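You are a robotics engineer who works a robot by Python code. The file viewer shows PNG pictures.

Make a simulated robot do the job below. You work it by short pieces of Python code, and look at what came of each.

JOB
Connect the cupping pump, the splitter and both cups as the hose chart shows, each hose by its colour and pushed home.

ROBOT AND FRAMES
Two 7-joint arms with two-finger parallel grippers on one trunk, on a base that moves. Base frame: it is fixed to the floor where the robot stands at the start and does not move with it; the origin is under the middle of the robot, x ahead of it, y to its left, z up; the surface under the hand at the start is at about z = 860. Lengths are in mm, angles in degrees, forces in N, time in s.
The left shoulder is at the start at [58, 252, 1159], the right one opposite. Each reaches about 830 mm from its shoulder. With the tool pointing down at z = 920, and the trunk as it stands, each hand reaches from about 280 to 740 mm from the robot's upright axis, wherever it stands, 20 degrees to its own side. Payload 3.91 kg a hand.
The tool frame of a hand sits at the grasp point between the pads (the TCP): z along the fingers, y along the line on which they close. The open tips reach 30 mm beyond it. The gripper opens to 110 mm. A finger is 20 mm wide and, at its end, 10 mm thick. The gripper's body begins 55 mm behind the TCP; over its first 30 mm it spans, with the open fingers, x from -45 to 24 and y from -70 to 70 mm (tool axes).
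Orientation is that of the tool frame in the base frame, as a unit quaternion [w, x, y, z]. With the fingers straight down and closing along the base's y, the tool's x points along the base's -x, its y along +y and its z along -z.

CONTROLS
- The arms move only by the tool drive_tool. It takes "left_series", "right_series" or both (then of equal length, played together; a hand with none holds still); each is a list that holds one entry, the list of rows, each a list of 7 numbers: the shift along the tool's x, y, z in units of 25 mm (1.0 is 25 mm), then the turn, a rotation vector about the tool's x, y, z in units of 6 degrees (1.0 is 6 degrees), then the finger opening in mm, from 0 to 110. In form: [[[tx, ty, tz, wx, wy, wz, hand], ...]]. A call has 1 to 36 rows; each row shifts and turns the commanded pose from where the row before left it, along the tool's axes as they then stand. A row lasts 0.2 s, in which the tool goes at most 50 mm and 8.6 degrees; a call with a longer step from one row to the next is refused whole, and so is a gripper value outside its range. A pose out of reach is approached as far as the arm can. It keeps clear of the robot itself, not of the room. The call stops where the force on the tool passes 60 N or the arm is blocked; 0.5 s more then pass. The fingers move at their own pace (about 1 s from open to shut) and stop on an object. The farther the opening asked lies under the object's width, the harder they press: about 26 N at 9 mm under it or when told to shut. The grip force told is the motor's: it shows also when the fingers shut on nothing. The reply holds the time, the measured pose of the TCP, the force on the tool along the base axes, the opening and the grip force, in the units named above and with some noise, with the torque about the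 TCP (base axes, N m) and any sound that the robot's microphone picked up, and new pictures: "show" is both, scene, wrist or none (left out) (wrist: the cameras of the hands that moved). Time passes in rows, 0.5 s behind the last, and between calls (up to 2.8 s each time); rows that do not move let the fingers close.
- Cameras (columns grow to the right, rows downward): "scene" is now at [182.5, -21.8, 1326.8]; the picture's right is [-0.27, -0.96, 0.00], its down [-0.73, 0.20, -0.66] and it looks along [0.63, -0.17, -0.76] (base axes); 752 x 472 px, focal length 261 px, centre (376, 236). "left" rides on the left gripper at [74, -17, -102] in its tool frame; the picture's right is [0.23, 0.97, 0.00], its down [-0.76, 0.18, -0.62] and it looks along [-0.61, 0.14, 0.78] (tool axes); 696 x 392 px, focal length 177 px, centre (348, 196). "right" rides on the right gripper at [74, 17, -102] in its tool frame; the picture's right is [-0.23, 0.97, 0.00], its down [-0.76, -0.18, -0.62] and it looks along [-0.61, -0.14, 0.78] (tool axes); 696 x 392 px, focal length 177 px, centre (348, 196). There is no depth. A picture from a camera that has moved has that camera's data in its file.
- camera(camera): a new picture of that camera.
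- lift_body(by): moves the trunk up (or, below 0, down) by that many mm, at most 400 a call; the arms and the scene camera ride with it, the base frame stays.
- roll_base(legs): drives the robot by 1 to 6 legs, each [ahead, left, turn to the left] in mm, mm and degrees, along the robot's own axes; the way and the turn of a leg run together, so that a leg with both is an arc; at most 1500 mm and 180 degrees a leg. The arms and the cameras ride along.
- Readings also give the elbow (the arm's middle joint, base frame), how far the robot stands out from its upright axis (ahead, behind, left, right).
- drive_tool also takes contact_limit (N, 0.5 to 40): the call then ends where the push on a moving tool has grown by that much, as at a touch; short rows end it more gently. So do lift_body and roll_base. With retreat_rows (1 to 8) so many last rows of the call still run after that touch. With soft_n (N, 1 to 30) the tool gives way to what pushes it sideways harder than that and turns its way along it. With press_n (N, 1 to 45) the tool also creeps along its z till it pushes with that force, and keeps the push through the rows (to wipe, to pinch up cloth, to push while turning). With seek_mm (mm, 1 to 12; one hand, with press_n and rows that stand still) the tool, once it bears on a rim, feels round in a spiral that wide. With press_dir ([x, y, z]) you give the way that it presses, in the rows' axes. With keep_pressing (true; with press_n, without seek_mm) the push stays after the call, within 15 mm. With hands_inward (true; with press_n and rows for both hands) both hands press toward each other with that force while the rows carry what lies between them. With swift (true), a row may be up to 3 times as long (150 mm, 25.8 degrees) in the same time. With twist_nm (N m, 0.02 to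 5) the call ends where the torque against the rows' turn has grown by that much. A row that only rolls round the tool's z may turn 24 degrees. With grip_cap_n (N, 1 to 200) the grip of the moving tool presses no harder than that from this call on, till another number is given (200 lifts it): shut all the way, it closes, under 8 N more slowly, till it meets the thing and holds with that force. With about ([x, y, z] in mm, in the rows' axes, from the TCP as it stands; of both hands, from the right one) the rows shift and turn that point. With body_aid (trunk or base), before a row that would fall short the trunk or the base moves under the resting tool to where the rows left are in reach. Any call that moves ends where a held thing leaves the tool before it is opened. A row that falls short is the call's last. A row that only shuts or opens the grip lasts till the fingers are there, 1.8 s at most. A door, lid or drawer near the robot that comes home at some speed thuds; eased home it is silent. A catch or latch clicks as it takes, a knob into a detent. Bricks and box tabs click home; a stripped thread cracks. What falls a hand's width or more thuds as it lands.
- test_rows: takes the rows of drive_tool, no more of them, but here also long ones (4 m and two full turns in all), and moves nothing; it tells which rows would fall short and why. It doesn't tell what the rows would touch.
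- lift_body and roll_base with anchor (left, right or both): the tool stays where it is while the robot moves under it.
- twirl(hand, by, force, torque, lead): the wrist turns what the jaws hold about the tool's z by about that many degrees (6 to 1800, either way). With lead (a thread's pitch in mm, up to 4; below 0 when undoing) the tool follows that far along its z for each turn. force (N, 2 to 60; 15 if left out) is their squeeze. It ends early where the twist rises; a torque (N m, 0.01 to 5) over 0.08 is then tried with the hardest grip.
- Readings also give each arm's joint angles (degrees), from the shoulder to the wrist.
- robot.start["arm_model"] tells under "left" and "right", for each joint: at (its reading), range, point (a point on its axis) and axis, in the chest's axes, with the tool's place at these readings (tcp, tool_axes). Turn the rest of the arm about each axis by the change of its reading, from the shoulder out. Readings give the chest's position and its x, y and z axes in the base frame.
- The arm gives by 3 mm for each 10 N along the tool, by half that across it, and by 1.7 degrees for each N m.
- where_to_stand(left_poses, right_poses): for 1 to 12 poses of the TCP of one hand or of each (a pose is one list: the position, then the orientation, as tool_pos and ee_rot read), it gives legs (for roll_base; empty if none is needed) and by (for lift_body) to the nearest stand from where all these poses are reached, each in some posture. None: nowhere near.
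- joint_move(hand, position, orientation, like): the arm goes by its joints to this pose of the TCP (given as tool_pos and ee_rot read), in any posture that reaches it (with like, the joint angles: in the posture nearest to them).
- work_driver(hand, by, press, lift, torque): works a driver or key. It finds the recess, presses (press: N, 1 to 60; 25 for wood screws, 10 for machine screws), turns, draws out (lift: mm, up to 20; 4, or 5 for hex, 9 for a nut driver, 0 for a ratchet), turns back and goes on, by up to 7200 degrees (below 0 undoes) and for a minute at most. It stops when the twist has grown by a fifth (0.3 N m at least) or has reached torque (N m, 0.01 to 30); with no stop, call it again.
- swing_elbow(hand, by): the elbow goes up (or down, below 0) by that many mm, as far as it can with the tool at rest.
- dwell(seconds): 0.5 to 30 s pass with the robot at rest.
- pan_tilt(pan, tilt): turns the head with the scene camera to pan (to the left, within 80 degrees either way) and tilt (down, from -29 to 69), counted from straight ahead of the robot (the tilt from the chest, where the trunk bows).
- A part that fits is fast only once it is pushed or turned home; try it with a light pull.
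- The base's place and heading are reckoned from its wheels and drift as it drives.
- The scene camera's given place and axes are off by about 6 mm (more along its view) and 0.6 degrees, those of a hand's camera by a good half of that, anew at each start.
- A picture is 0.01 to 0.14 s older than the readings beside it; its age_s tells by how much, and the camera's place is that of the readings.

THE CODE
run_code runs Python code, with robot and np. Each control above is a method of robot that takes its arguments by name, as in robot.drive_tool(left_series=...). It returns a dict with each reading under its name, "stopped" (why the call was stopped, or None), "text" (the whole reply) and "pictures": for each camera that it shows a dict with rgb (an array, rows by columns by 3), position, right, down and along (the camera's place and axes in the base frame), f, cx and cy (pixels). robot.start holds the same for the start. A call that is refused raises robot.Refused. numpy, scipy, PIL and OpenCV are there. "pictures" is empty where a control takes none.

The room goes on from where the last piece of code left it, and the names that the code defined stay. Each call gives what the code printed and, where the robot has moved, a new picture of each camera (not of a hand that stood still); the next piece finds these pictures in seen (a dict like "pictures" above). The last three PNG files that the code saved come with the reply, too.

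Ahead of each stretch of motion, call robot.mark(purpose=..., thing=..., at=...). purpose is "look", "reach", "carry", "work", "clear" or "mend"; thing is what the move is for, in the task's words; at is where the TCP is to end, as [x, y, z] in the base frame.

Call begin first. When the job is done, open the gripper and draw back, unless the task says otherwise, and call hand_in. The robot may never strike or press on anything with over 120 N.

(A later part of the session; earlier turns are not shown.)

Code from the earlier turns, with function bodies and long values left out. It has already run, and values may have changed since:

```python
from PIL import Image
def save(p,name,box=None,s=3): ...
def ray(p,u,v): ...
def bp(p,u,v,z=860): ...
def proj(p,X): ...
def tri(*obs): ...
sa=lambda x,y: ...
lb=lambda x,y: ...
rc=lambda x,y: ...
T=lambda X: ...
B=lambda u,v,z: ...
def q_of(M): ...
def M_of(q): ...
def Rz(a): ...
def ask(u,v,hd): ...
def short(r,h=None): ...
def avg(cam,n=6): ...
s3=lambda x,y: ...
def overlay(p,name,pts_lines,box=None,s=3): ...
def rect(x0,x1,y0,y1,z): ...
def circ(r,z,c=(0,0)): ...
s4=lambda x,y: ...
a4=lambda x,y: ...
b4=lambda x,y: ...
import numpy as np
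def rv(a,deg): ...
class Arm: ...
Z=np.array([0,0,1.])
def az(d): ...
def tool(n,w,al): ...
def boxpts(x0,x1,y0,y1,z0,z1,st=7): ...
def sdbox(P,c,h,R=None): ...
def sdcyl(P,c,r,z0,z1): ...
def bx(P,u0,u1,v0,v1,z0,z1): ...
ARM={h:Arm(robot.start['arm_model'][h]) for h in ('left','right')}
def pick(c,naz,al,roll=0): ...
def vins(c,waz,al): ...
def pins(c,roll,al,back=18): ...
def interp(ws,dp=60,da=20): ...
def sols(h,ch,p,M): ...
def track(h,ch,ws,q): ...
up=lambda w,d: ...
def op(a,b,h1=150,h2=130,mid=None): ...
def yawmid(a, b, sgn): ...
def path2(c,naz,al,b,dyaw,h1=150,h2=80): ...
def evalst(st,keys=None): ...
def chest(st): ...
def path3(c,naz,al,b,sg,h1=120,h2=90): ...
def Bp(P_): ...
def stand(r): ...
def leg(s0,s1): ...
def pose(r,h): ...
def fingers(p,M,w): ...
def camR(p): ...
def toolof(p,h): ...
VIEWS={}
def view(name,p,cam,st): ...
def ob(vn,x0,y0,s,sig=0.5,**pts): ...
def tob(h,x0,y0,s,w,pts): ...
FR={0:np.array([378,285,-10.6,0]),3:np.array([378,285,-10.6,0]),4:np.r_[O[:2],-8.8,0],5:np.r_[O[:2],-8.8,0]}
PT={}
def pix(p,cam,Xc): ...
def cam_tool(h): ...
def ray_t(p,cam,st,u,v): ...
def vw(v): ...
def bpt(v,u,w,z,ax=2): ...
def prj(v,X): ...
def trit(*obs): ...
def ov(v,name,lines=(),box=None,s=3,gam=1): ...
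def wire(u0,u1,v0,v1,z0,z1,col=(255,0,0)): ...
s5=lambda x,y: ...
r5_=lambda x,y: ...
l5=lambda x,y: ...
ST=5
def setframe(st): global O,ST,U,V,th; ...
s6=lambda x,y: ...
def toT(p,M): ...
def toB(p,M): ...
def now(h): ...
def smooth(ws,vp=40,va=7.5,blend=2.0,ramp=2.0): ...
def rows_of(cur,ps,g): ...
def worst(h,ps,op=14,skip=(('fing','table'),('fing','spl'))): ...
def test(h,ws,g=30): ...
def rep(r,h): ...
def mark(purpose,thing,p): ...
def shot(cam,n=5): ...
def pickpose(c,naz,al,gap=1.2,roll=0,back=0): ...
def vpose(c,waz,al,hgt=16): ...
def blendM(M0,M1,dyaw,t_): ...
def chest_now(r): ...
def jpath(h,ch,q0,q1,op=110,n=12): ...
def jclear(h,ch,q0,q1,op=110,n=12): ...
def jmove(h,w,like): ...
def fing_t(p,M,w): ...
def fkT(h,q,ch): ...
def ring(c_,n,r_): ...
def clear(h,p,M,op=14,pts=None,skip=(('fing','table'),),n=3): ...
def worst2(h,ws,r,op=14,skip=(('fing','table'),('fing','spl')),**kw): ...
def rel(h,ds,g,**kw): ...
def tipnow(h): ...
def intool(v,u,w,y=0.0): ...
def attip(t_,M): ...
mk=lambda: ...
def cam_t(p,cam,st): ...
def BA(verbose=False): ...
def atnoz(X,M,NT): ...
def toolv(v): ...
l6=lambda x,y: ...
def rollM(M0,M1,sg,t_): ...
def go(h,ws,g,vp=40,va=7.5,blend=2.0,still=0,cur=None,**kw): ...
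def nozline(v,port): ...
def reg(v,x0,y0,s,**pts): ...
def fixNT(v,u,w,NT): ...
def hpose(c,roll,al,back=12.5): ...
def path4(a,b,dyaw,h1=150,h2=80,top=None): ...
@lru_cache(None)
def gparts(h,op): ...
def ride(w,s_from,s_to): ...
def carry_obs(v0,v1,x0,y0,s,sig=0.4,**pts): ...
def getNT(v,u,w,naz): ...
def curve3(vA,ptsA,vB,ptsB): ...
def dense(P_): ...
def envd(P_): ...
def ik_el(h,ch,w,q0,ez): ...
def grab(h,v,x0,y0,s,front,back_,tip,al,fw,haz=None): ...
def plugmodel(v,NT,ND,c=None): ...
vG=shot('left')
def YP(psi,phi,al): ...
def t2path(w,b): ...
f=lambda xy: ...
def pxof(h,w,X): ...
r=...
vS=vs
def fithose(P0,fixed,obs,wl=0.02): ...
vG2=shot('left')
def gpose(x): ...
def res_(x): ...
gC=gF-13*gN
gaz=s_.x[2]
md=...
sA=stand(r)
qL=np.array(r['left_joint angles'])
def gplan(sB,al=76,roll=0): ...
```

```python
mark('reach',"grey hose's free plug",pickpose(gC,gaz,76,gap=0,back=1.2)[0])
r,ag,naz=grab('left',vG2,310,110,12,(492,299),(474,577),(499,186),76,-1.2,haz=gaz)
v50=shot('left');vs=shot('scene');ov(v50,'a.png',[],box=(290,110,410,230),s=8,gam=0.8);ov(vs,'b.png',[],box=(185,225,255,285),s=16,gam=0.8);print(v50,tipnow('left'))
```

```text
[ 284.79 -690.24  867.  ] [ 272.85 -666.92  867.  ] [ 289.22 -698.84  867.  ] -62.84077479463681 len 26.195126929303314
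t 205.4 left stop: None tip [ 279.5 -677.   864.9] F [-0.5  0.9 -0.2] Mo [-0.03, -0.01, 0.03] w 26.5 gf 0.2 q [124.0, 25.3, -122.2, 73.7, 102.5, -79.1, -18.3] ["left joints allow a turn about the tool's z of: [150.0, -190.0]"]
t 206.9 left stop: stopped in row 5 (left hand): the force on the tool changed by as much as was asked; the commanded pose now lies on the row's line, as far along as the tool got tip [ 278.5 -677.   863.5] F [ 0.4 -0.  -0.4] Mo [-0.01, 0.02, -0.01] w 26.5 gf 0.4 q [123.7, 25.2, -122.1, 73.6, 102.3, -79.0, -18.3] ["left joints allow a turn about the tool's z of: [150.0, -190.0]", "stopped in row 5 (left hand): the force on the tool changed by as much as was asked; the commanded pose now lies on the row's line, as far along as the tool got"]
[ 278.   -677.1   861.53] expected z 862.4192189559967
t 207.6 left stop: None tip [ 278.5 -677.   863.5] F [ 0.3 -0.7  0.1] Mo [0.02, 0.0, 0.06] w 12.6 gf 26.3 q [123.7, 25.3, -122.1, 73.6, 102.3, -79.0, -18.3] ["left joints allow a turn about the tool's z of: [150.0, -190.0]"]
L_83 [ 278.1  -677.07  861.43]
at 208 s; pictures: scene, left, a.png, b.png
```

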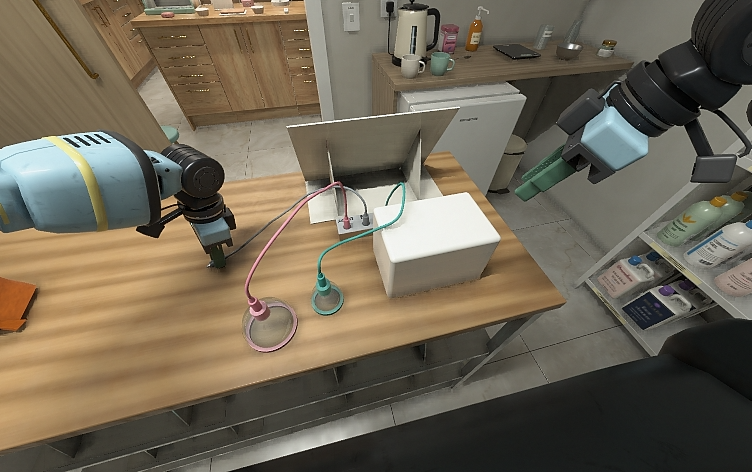

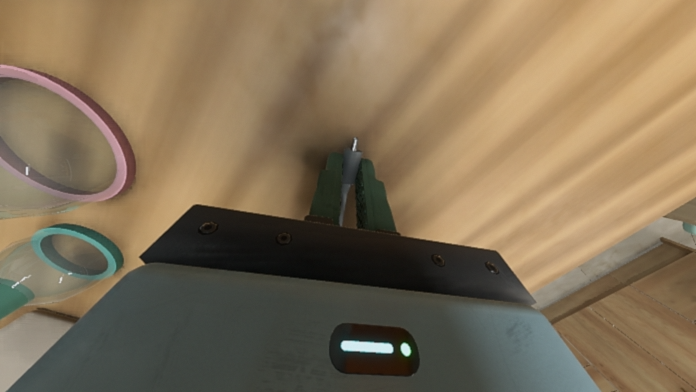

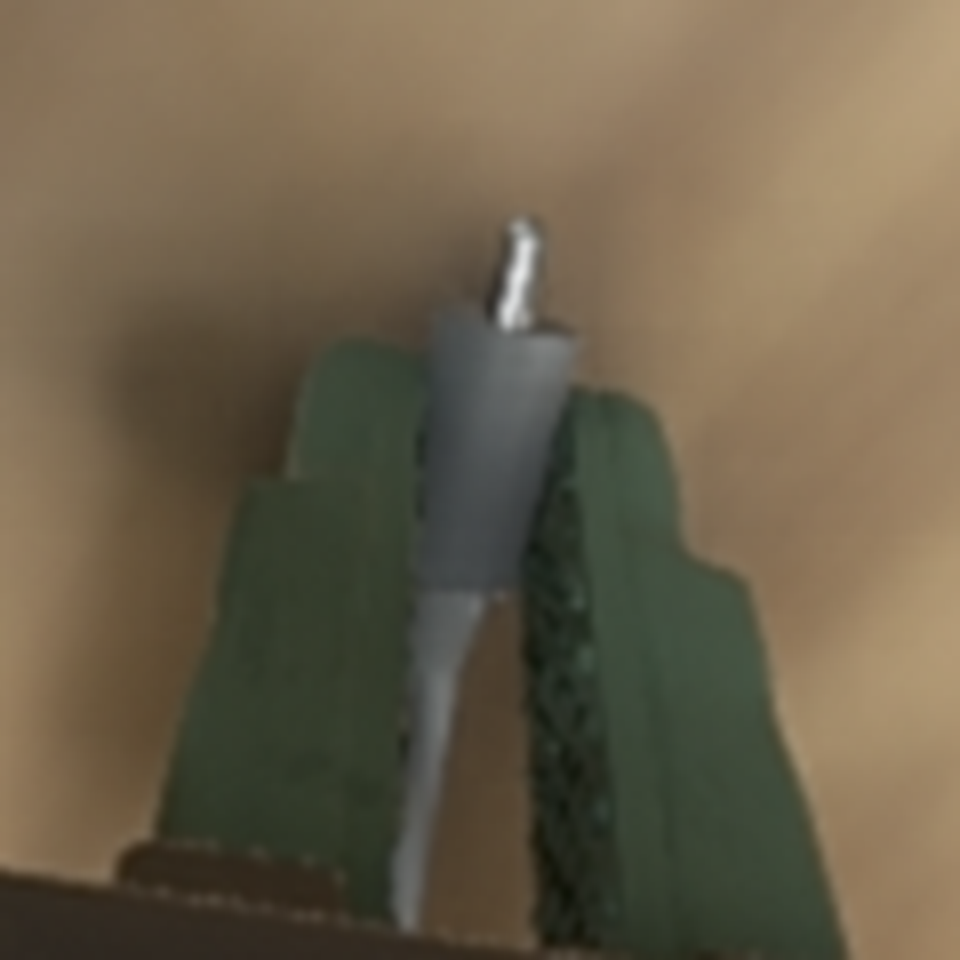

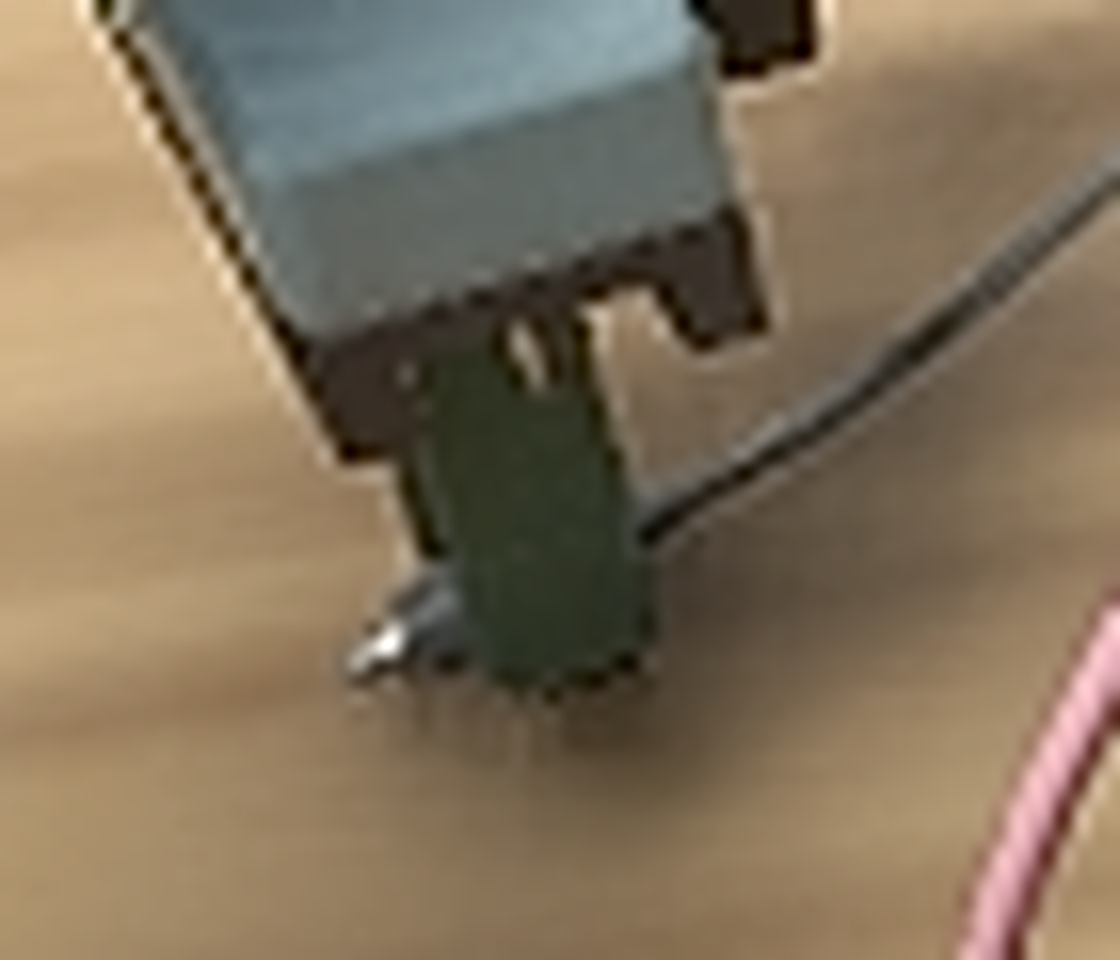

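```python
NT,ND=getNT(v50,290+527/8,110+216/8,naz);print(NT,ND,np.degrees(np.arccos(ND[2])))
ov(v50,'a.png',plugmodel(v50,NT,ND),box=(290,110,410,230),s=8,gam=0.8)
ov(vs,'b.png',plugmodel(vs,NT,ND,toolv(v50)),box=(185,225,255,285),s=14,gam=0.8)
sB=(836,-200,168.5)
A_,B_=gplan(sB);A_[0]=ag
MS=tool(az(0),Z,76);print(MS@ND)
fin=atnoz(PT['SUC']+9.7*az(0),MS,NT);print('fin tip',fin[0]+30*MS[:,2],B_[-1][0]+30*MS[:,2])
print(worst2('left',A_[1:],r,skip=(('fing','table'),('fing','grey'),('body','grey'),('back','grey'))))
print(test('left',A_[1:],0))
print(test('left',A_[2:]+[ride(w,sB,sA) for w in B_[1:]],0))
def clearB(ws,sB,q,skip=(('fing','table'),('fing','grey'),('body','grey'),('back','grey'))):
    ch=chest(sB);best={}
    for i,(p,M) in enumerate(smooth(ws,15,5,1.5)):
        q,e,pts=ARM['left'].ik(ch[1].T@(p-ch[0]),ch[1].T@M,q);pts=ch[0]+pts@ch[1].T
        for d,a_,b_ in clear('left',p,M,14,pts,skip=skip,n=8):
            if (a_,b_) not in best or d<best[a_,b_][0]: best[a_,b_]=(d,i,(p+30*M[:,2]).round().tolist())
    return sorted([(v[0],k,v[1:]) for k,v in best.items()])[:8],q.round()
m1,q1=track('left',chest(sA),A_,np.array(r['left_joint angles']))
for x in clearB(B_,sB,q1[-1])[0]: print(x)
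```

```text
[24.63 -0.67 31.42] [0.97 0.   0.24] 76.15500201387954
[1. 0. 0.]
fin tip [ 309.32 -196.38  889.72] [ 309.35 -195.71  894.29]
(10, [(83, 'back', 'table', 0), (88, 'body', 'table', 0), (92, 'neck', 'grey', 0), (111, 'neck', 'table', 0), (117, 'fing', 'pink', 9)], [147.0, 22.0, -113.0, 75.0, 120.0, -88.0, 34.0])
every row is in reach
every row is in reach
(2, ('fing', 'pump'), (18, [309.0, -196.0, 894.0]))
(9, ('body', 'pump'), (18, [309.0, -196.0, 894.0]))
(11, ('back', 'chart'), (7, [246.0, -194.0, 1018.0]))
(17, ('fore', 'teal'), (18, [309.0, -196.0, 894.0]))
(21, ('elbow', 'pink'), (17, [304.0, -196.0, 894.0]))
(25, ('neck', 'pump'), (18, [309.0, -196.0, 894.0]))
(26, ('body', 'teal'), (13, [285.0, -195.0, 940.0]))
(28, ('body', 'chart'), (6, [239.0, -194.0, 1031.0]))
at 208 s; pictures: scene, a.png, b.png
```

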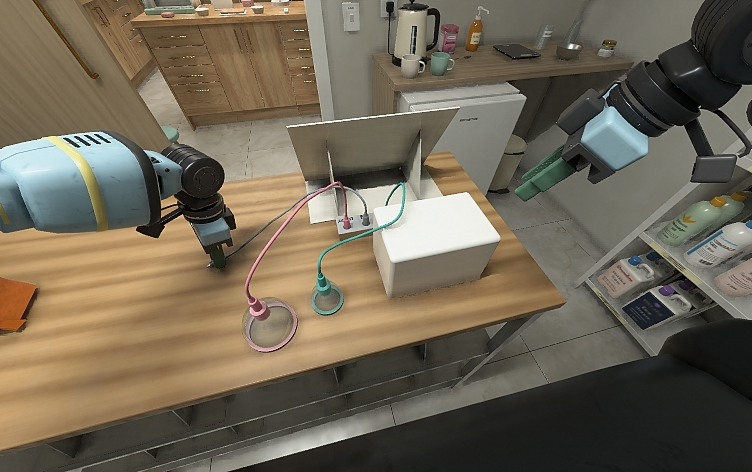

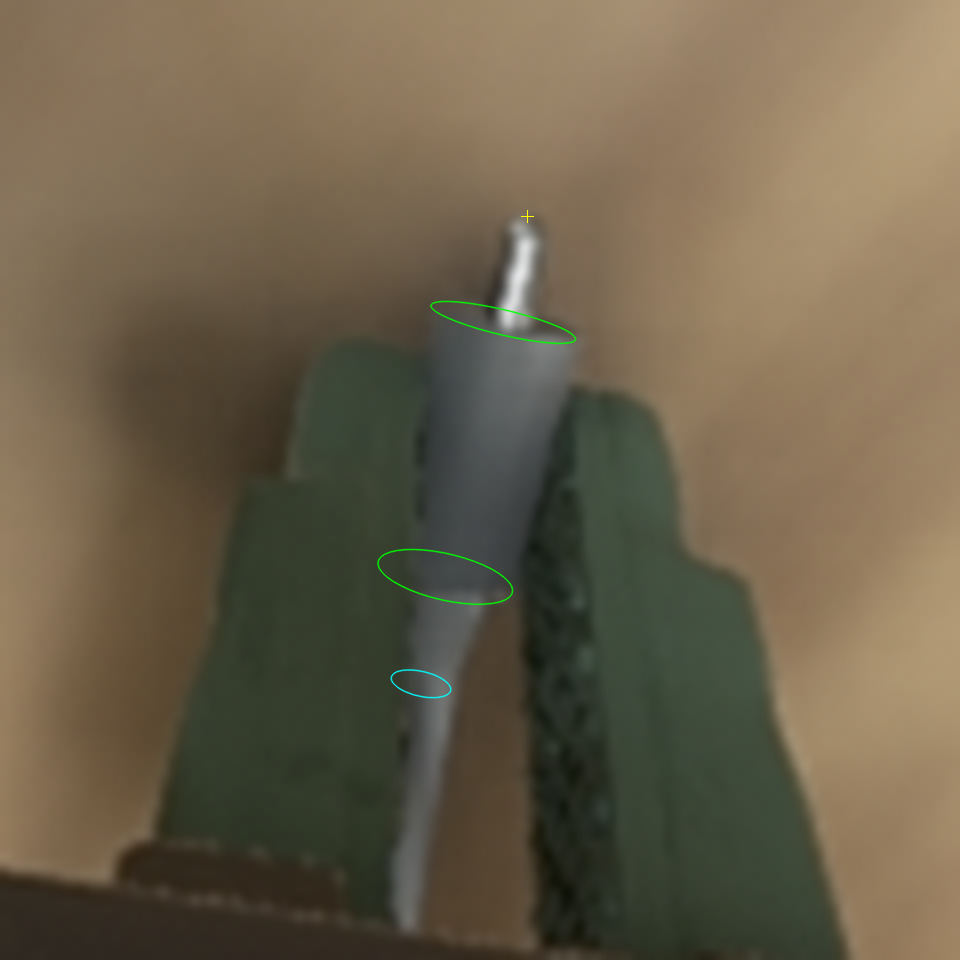

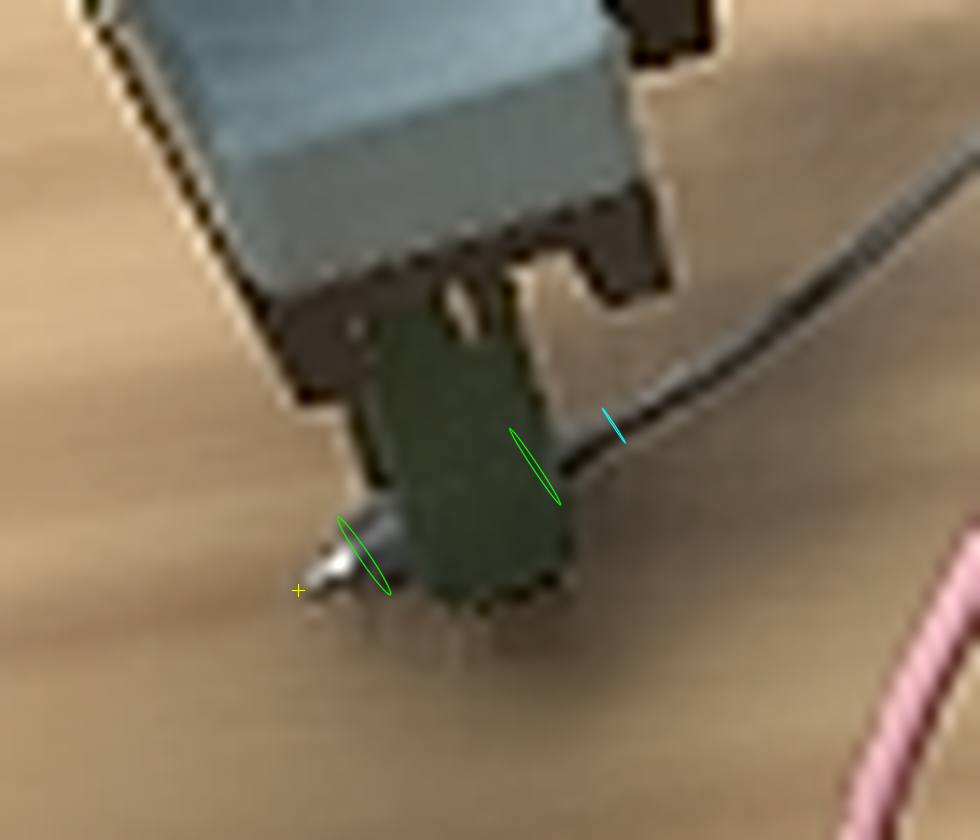

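```python
print(T(r['left_elbow']))
for sB in[(836,-200,168.5),(836,-150,168.5),(836,-110,168.5),(845,-110,173)]:
    ch=chest(sB)
    for ez in(1160,1200,1240):
        q,e,el=ik_el('left',ch,fin,[120,25,-110,80,110,-85,55],ez);p,M,pts,_=fkT('left',q,ch)
        print(sB,q.round(),e,el,[x for x in clear('left',p,M,14,pts,n=30) if x[1] in('fore','elbow','wrist')][:3])
```

```text
[ 482.29 -802.74 1194.5 ]
(836, -200, 168.5) [ 116.   22. -102.   79.  107.  -84.   66.] 0.0 [ 397. -465. 1160.] [(14, 'fore', 'teal'), (22, 'elbow', 'pink'), (34, 'fore', 'pink')]
(836, -200, 168.5) [ 124.   19. -116.   79.  117.  -76.   63.] 0.0 [ 399. -453. 1200.] [(27, 'fore', 'teal'), (40, 'wrist', 'chart'), (62, 'elbow', 'pink')]
(836, -200, 168.5) [ 132.   14. -130.   79.  130.  -68.   57.] 0.0 [ 406. -429. 1240.] [(39, 'fore', 'teal'), (40, 'wrist', 'chart'), (62, 'wrist', 'teal')]
(836, -150, 168.5) [ 116.   30. -102.   85.  105.  -85.   65.] 0.0 [ 404. -461. 1160.] [(13, 'fore', 'teal'), (24, 'elbow', 'pink'), (34, 'fore', 'pink')]
(836, -150, 168.5) [ 125.   27. -115.   85.  114.  -77.   62.] 0.0 [ 404. -449. 1200.] [(26, 'fore', 'teal'), (40, 'wrist', 'chart'), (62, 'wrist', 'teal')]
(836, -150, 168.5) [ 133.   22. -129.   85.  126.  -69.   57.] 0.0 [ 408. -427. 1240.] [(39, 'fore', 'teal'), (40, 'wrist', 'chart'), (62, 'wrist', 'teal')]
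(836, -110, 168.5) [ 116.   36. -102.   89.  104.  -86.   63.] 0.0 [ 414. -455. 1160.] [(13, 'fore', 'teal'), (28, 'elbow', 'pink'), (35, 'fore', 'pink')]
(836, -110, 168.5) [ 125.   33. -116.   89.  113.  -77.   60.] 0.0 [ 413. -444. 1200.] [(26, 'fore', 'teal'), (40, 'wrist', 'chart'), (62, 'wrist', 'teal')]
(836, -110, 168.5) [ 134.   29. -129.   89.  123.  -69.   55.] 0.0 [ 415. -423. 1240.] [(39, 'fore', 'teal'), (40, 'wrist', 'chart'), (62, 'wrist', 'teal')]
(845, -110, 173) [ 116.   27. -102.   80.  105.  -86.   58.] 0.0 [ 435. -441. 1160.] [(14, 'fore', 'teal'), (40, 'elbow', 'pink'), (40, 'wrist', 'chart')]
(845, -110, 173) [ 125.   25. -116.   80.  115.  -78.   55.] 0.0 [ 435. -429. 1200.] [(27, 'fore', 'teal'), (40, 'wrist', 'chart'), (62, 'wrist', 'teal')]
(845, -110, 173) [ 133.   20. -131.   80.  128.  -70.   50.] 0.0 [ 438. -405. 1240.] [(40, 'fore', 'teal'), (40, 'wrist', 'chart'), (62, 'wrist', 'teal')]
at 208 s; pictures: none, as the robot has not moved
```

```python
sB=(836,-200,168.5)
A_,B_=gplan(sB)
mark('carry',"grey hose's plug to the pump's SUCTION port",fin[0])
r=go('left',A_[1:],0,vp=24,va=6,blend=2.5,still=1)
v51=shot('left');vs=shot('scene');vr=shot('right')
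ov(v51,'a.png',plugmodel(v51,NT,ND),box=(290,110,410,230),s=8,gam=0.8);ov(vs,'b.png',[],s=2);ov(vr,'c.png',[],box=(330,90,600,260),s=5,gam=0.7)
```

```text
t 210.7 left stop: None tip [ 290.8 -568.2 1111.5] F [0.4 0.8 0.3] Mo [-0.01, 0.0, 0.03] w 12.5 gf 25.7 q [146.6, 21.6, -112.6, 75.0, 120.6, -88.7, 33.9] ["left joints allow a turn about the tool's z of: [210.0, -150.0]"]
at 211 s; pictures: scene, left, a.png, b.png, c.png
```

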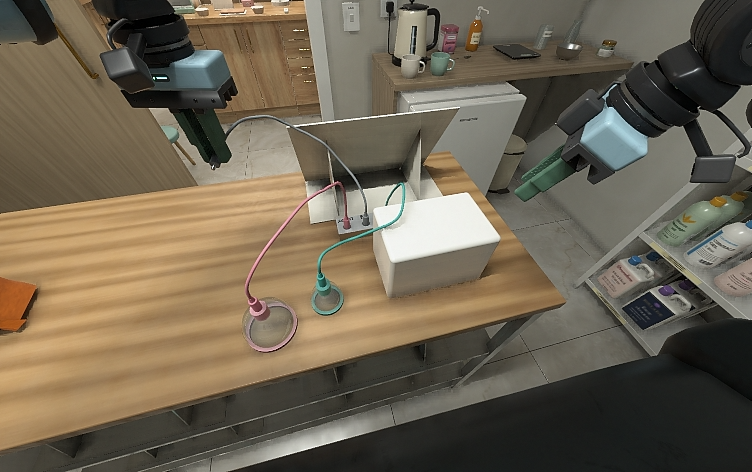

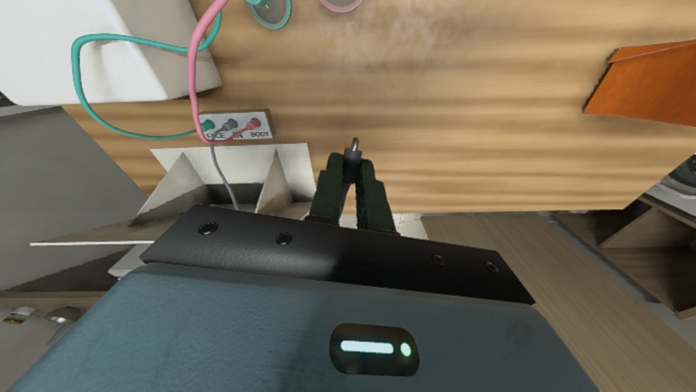

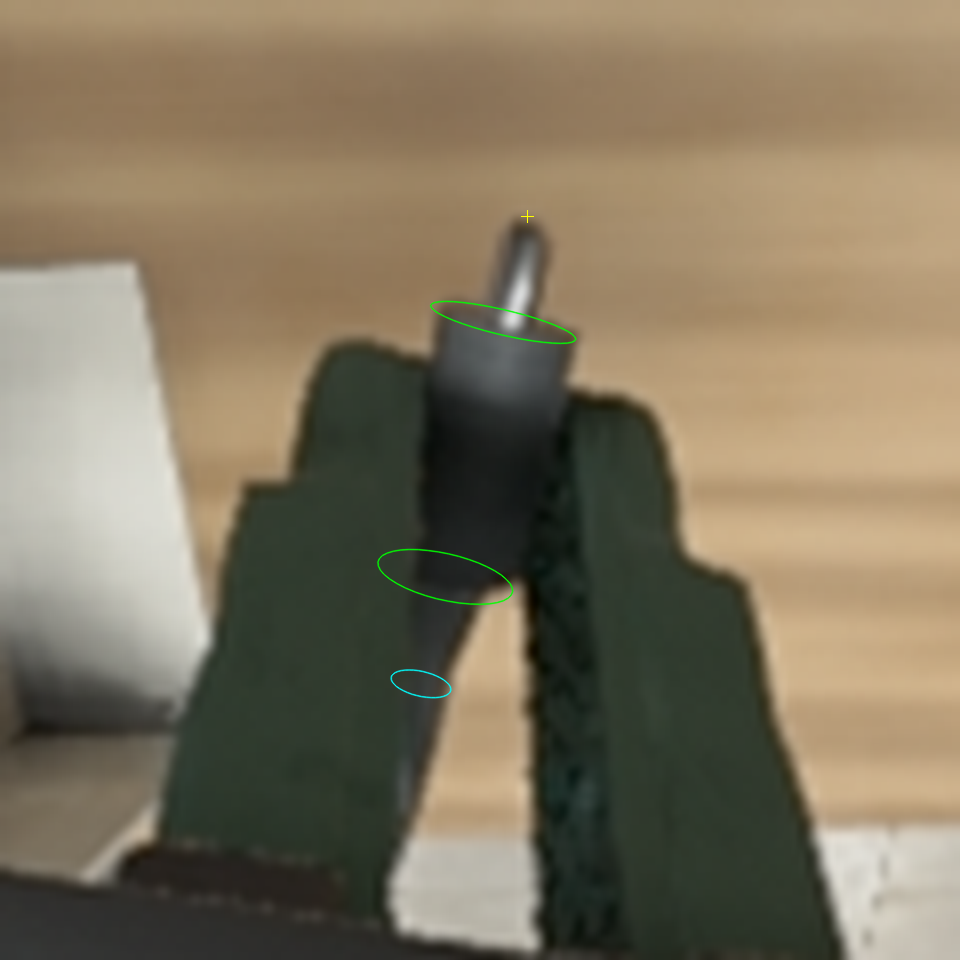

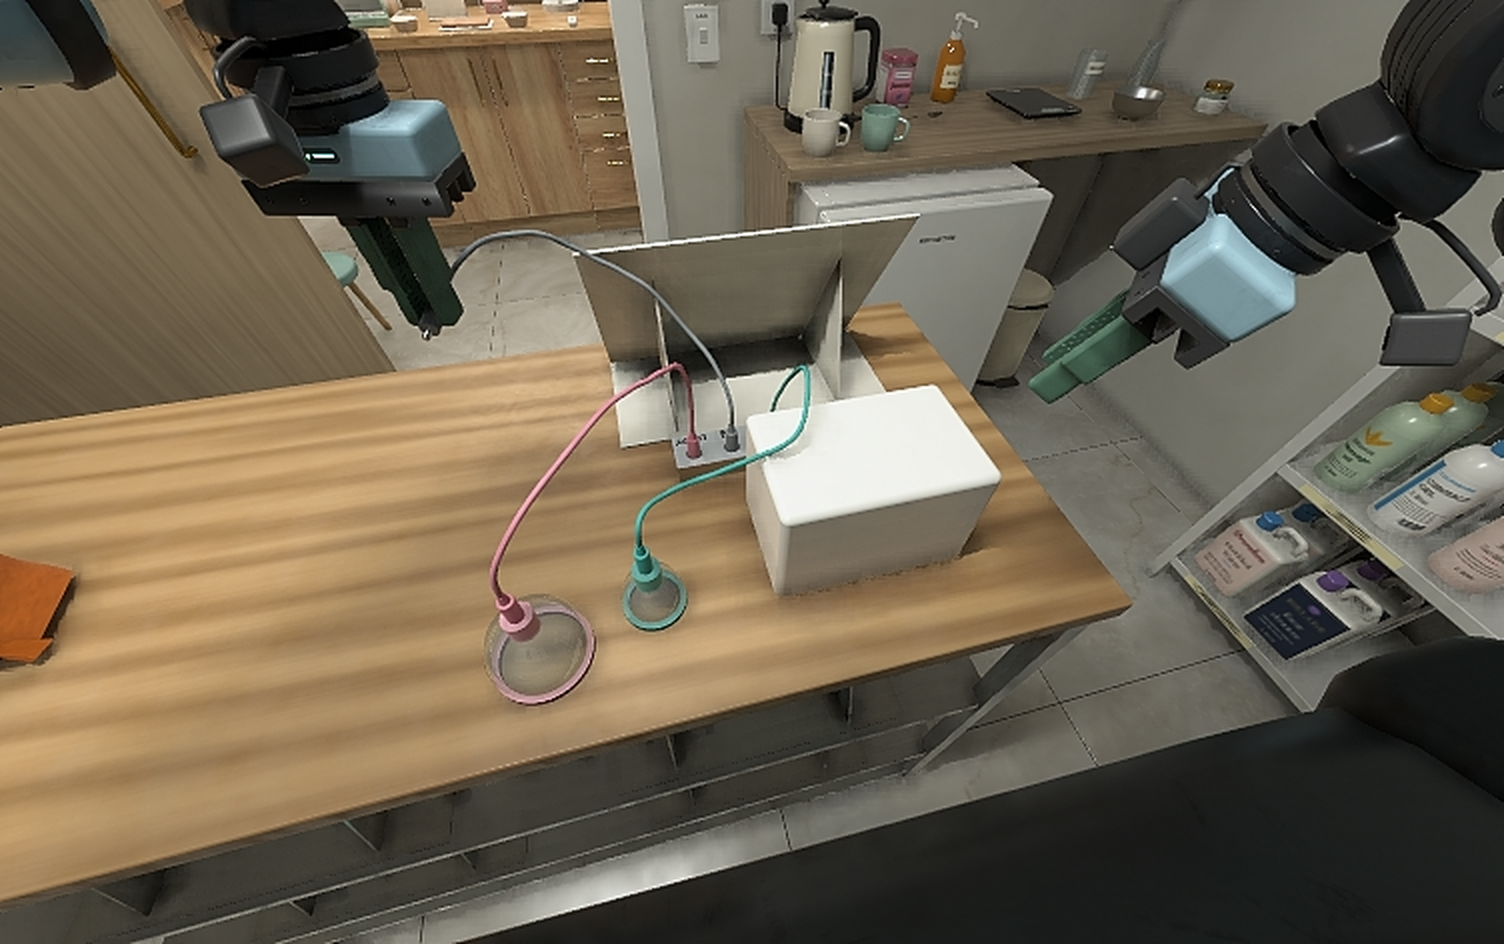

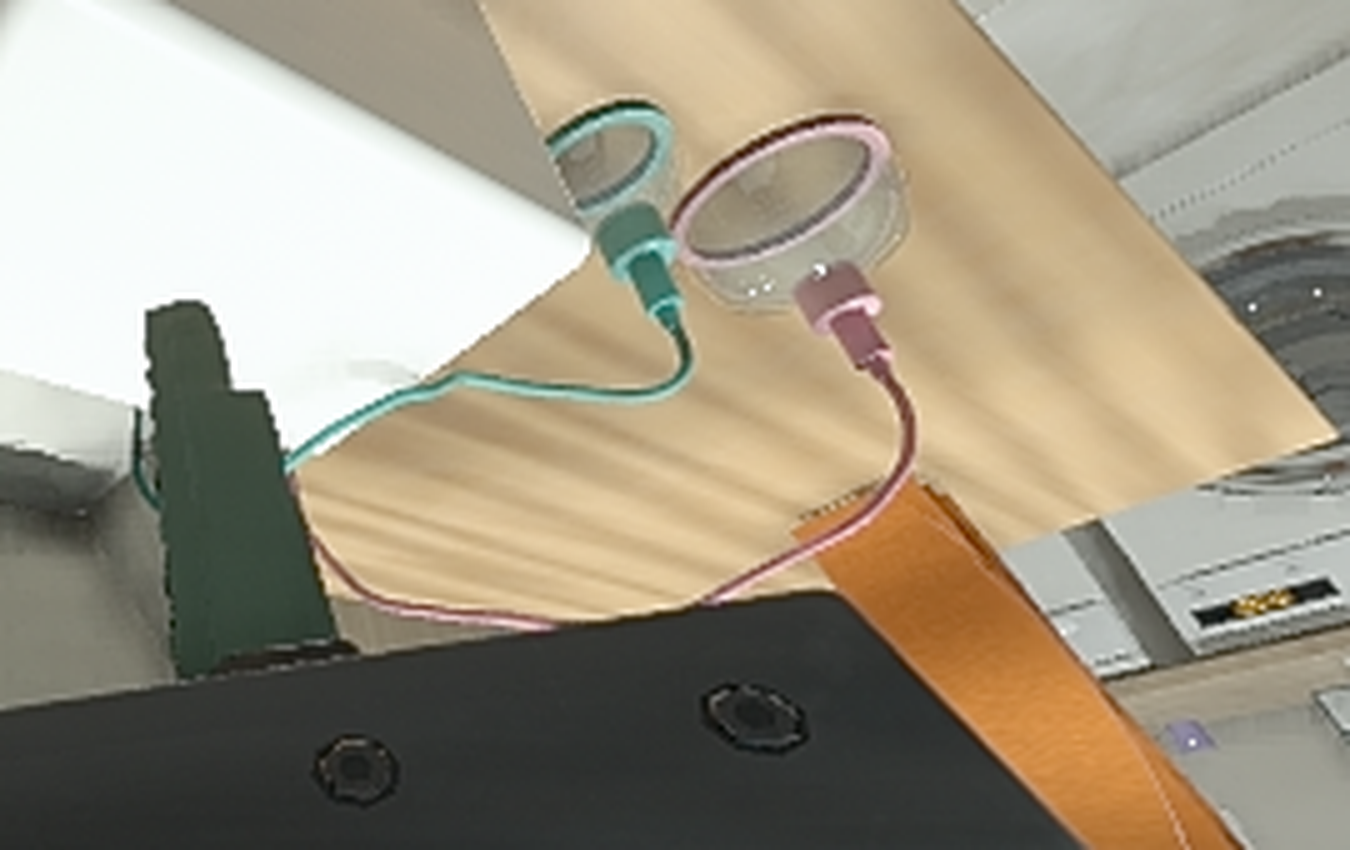

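```python
sA=stand(r);lg=leg(sA,sB);print(sA,lg)
r=robot.roll_base(legs=[lg],contact_limit=7);rep(r,'left');print(r['text'][-700:])
FR[8]=FR[7].copy();setframe(8);print(ST,stand(r))
v52=shot('left');vs=shot('scene');vr=shot('right')
K=['s1','s2','s3','s4','cFL','cFR','cTL','cTR','t10','t00','SUC','AIR']
ov(v52,'a.png',[(PT[k],(255,0,0)) for k in K],s=2,gam=0.8);ov(vs,'b.png',[(PT[k],(255,0,0)) for k in K],s=2);ov(vr,'c.png',[(PT[k],(255,0,0)) for k in K],s=2,gam=0.8)
```

```text
[ 858.96 -443.99  178.41] [50.67983395194389, -240.0878078405393, -9.914037832653293]
t 216.1 left stop: None tip [ 253.5 -227.  1111.6] F [-0.5 -0.5 -0.4] Mo [0.04, -0.04, 0.0] w 12.5 gf 25.7 q [146.6, 21.6, -112.6, 74.9, 120.6, -88.8, 33.9] []

left_joint angles: [146.6, 21.6, -112.6, 74.9, 120.6, -88.8, 33.9]
left_elbow: [693.0, -266.5, 1322.1]
right_tool_pos: [853.2, 360.4, 1123.3]
right_ee_rot: [0.04, 0.96, 0.187, -0.206]
right_wrist_force: [-0.5, 0.2, 0.4]
right_moment: [-0.02, 0.02, -0.01]
right_gripper_width: 27.4
right_grip_force: 0.1
right_joint angles: [128.9, 75.1, -78.8, 126.4, 103.9, -83.8, 10.6]
right_elbow: [1181.7, 522.3, 1191.8]
trunk travel left (down, up): [-421.0, 93.0]
robot x, y, heading: [1132.6, -61.6, 158.9]
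stands out: [616.0, 282.0, 428.0, 636.0]
chest position: [1096.3, -50.0, 1167.4]
chest axes: [[-0.8473, 0.3311, -0.4152], [-0.364, -0.9314, 0.0], [-0.3867, 0.1511, 0.9097]]
head pan, tilt: [-12.1, 50.0]
8 [ 834.91 -202.62  168.51]
at 216 s; pictures: scene, right, left, a.png, b.png, c.png
```

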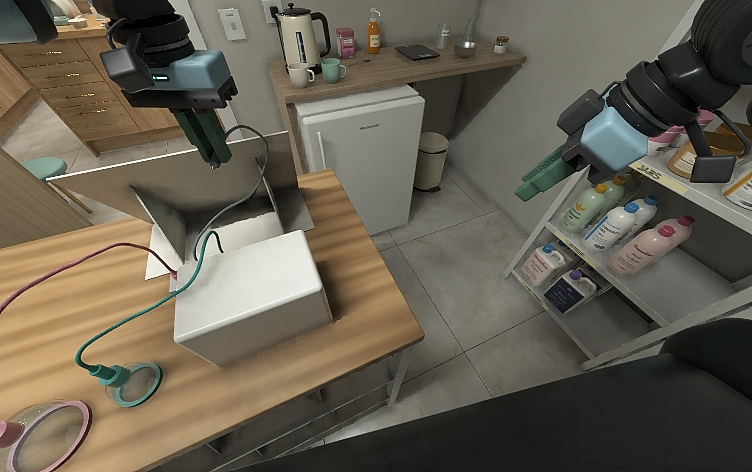

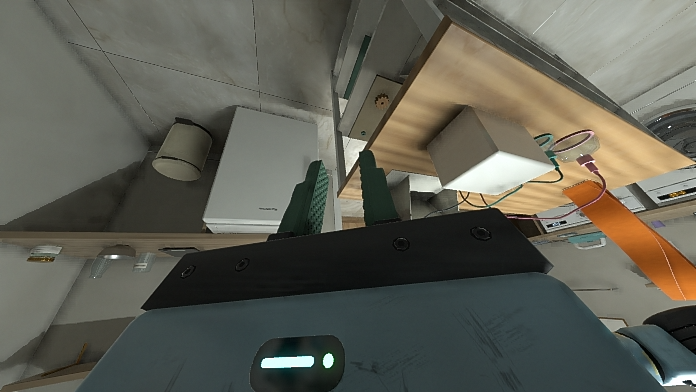

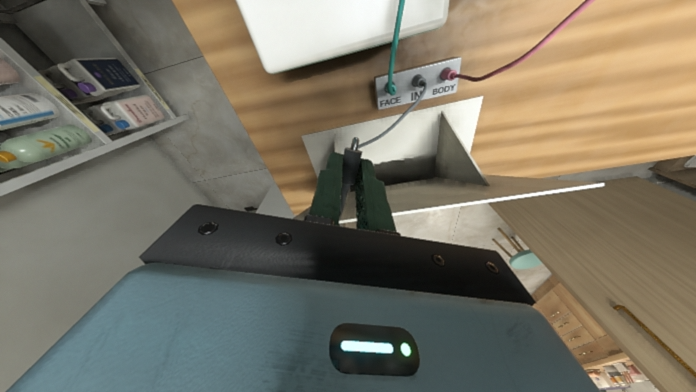

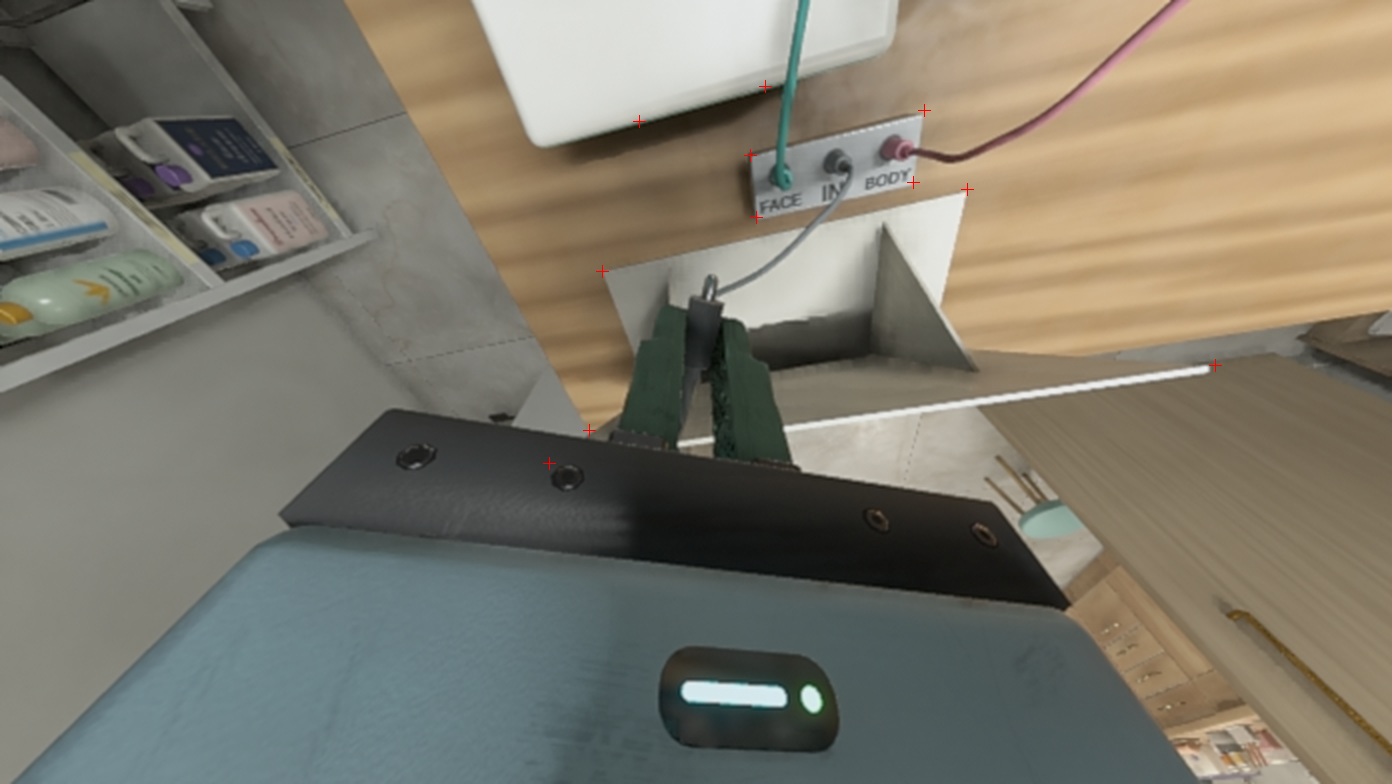

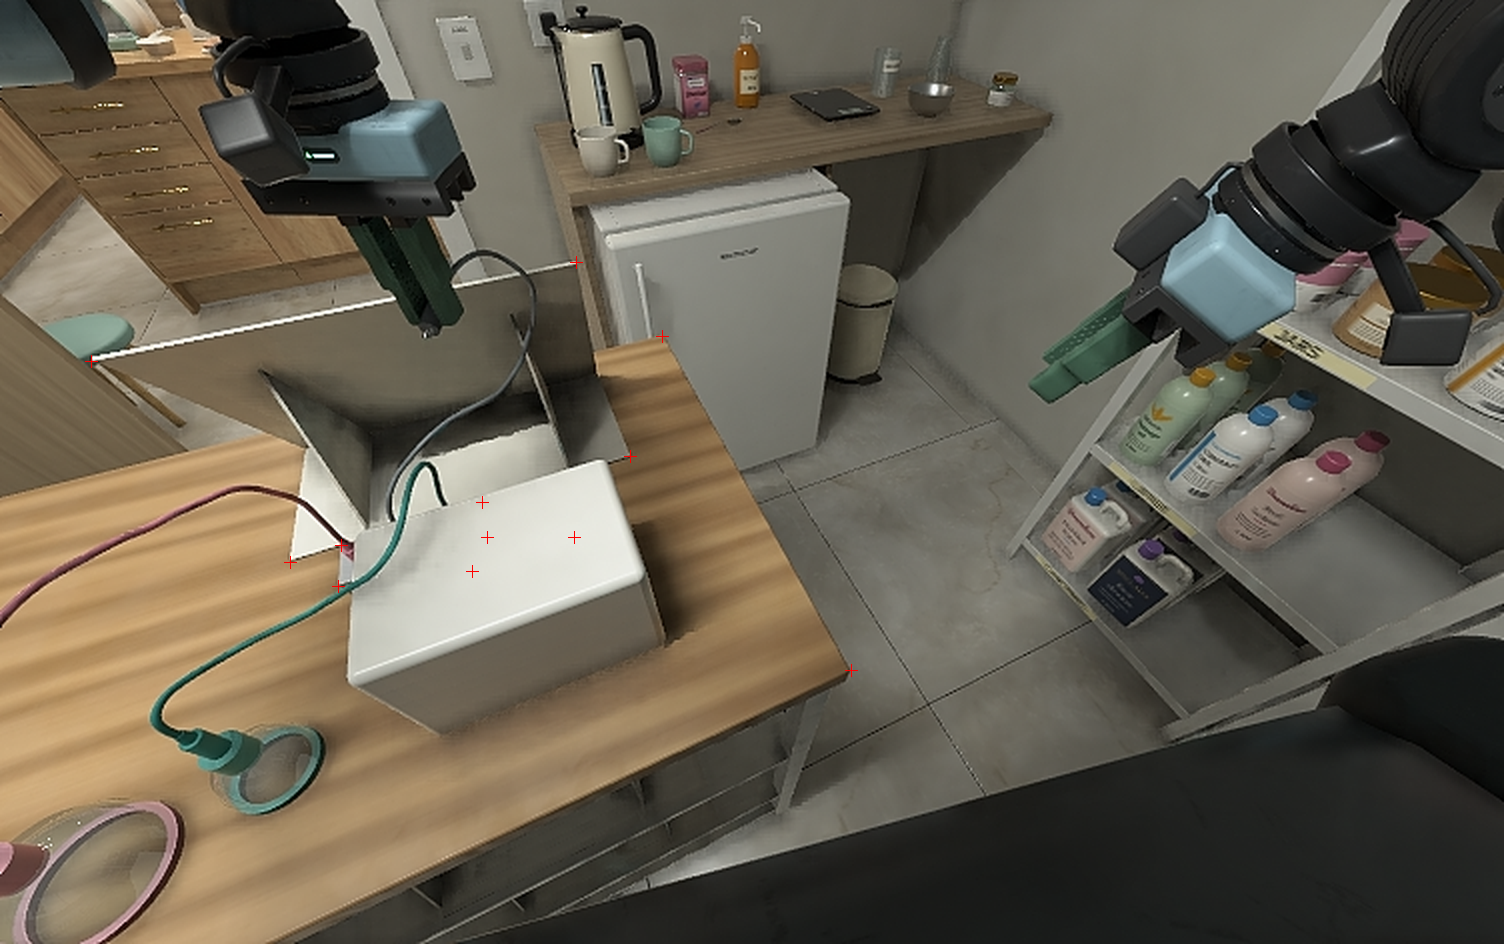

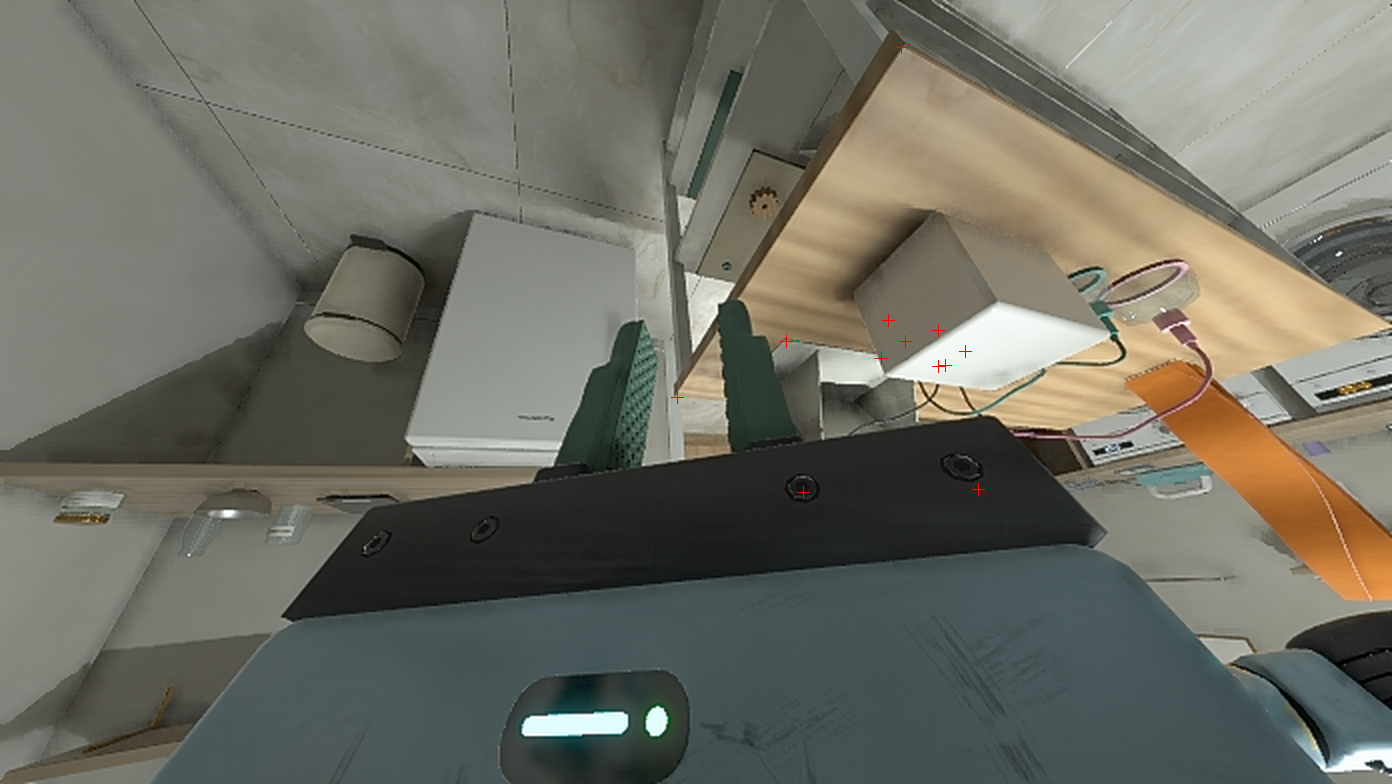

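```python
vS8=vs
ov(v52,'a.png',[],box=(360,40,500,130),s=9,gam=0.8)
ov(v52,'b.png',plugmodel(v52,NT,ND),box=(290,110,410,230),s=8,gam=0.8)
im=np.hstack([ov(vS8,None,[(PT[k],(255,0,0))],box=(int(prj(vS8,PT[k])[0][0])-12,int(prj(vS8,PT[k])[0][1])-12,int(prj(vS8,PT[k])[0][0])+12,int(prj(vS8,PT[k])[0][1])+12),s=10,gam=.8) for k in('cTL','cTR','cFL','cFR','t10','t00')])
Image.fromarray(im).save('c.png')
print([(k,(prj(vS8,PT[k])[0].astype(int)-12).tolist()) for k in('cTL','cTR','cFL','cFR','t10','t00')])
```

```text
[('cTL', [276, 119]), ('cTR', [33, 168]), ('cFL', [302, 216]), ('cFR', [133, 268]), ('t10', [413, 322]), ('t00', [318, 156])]
at 216 s; pictures: a.png, b.png, c.png
```

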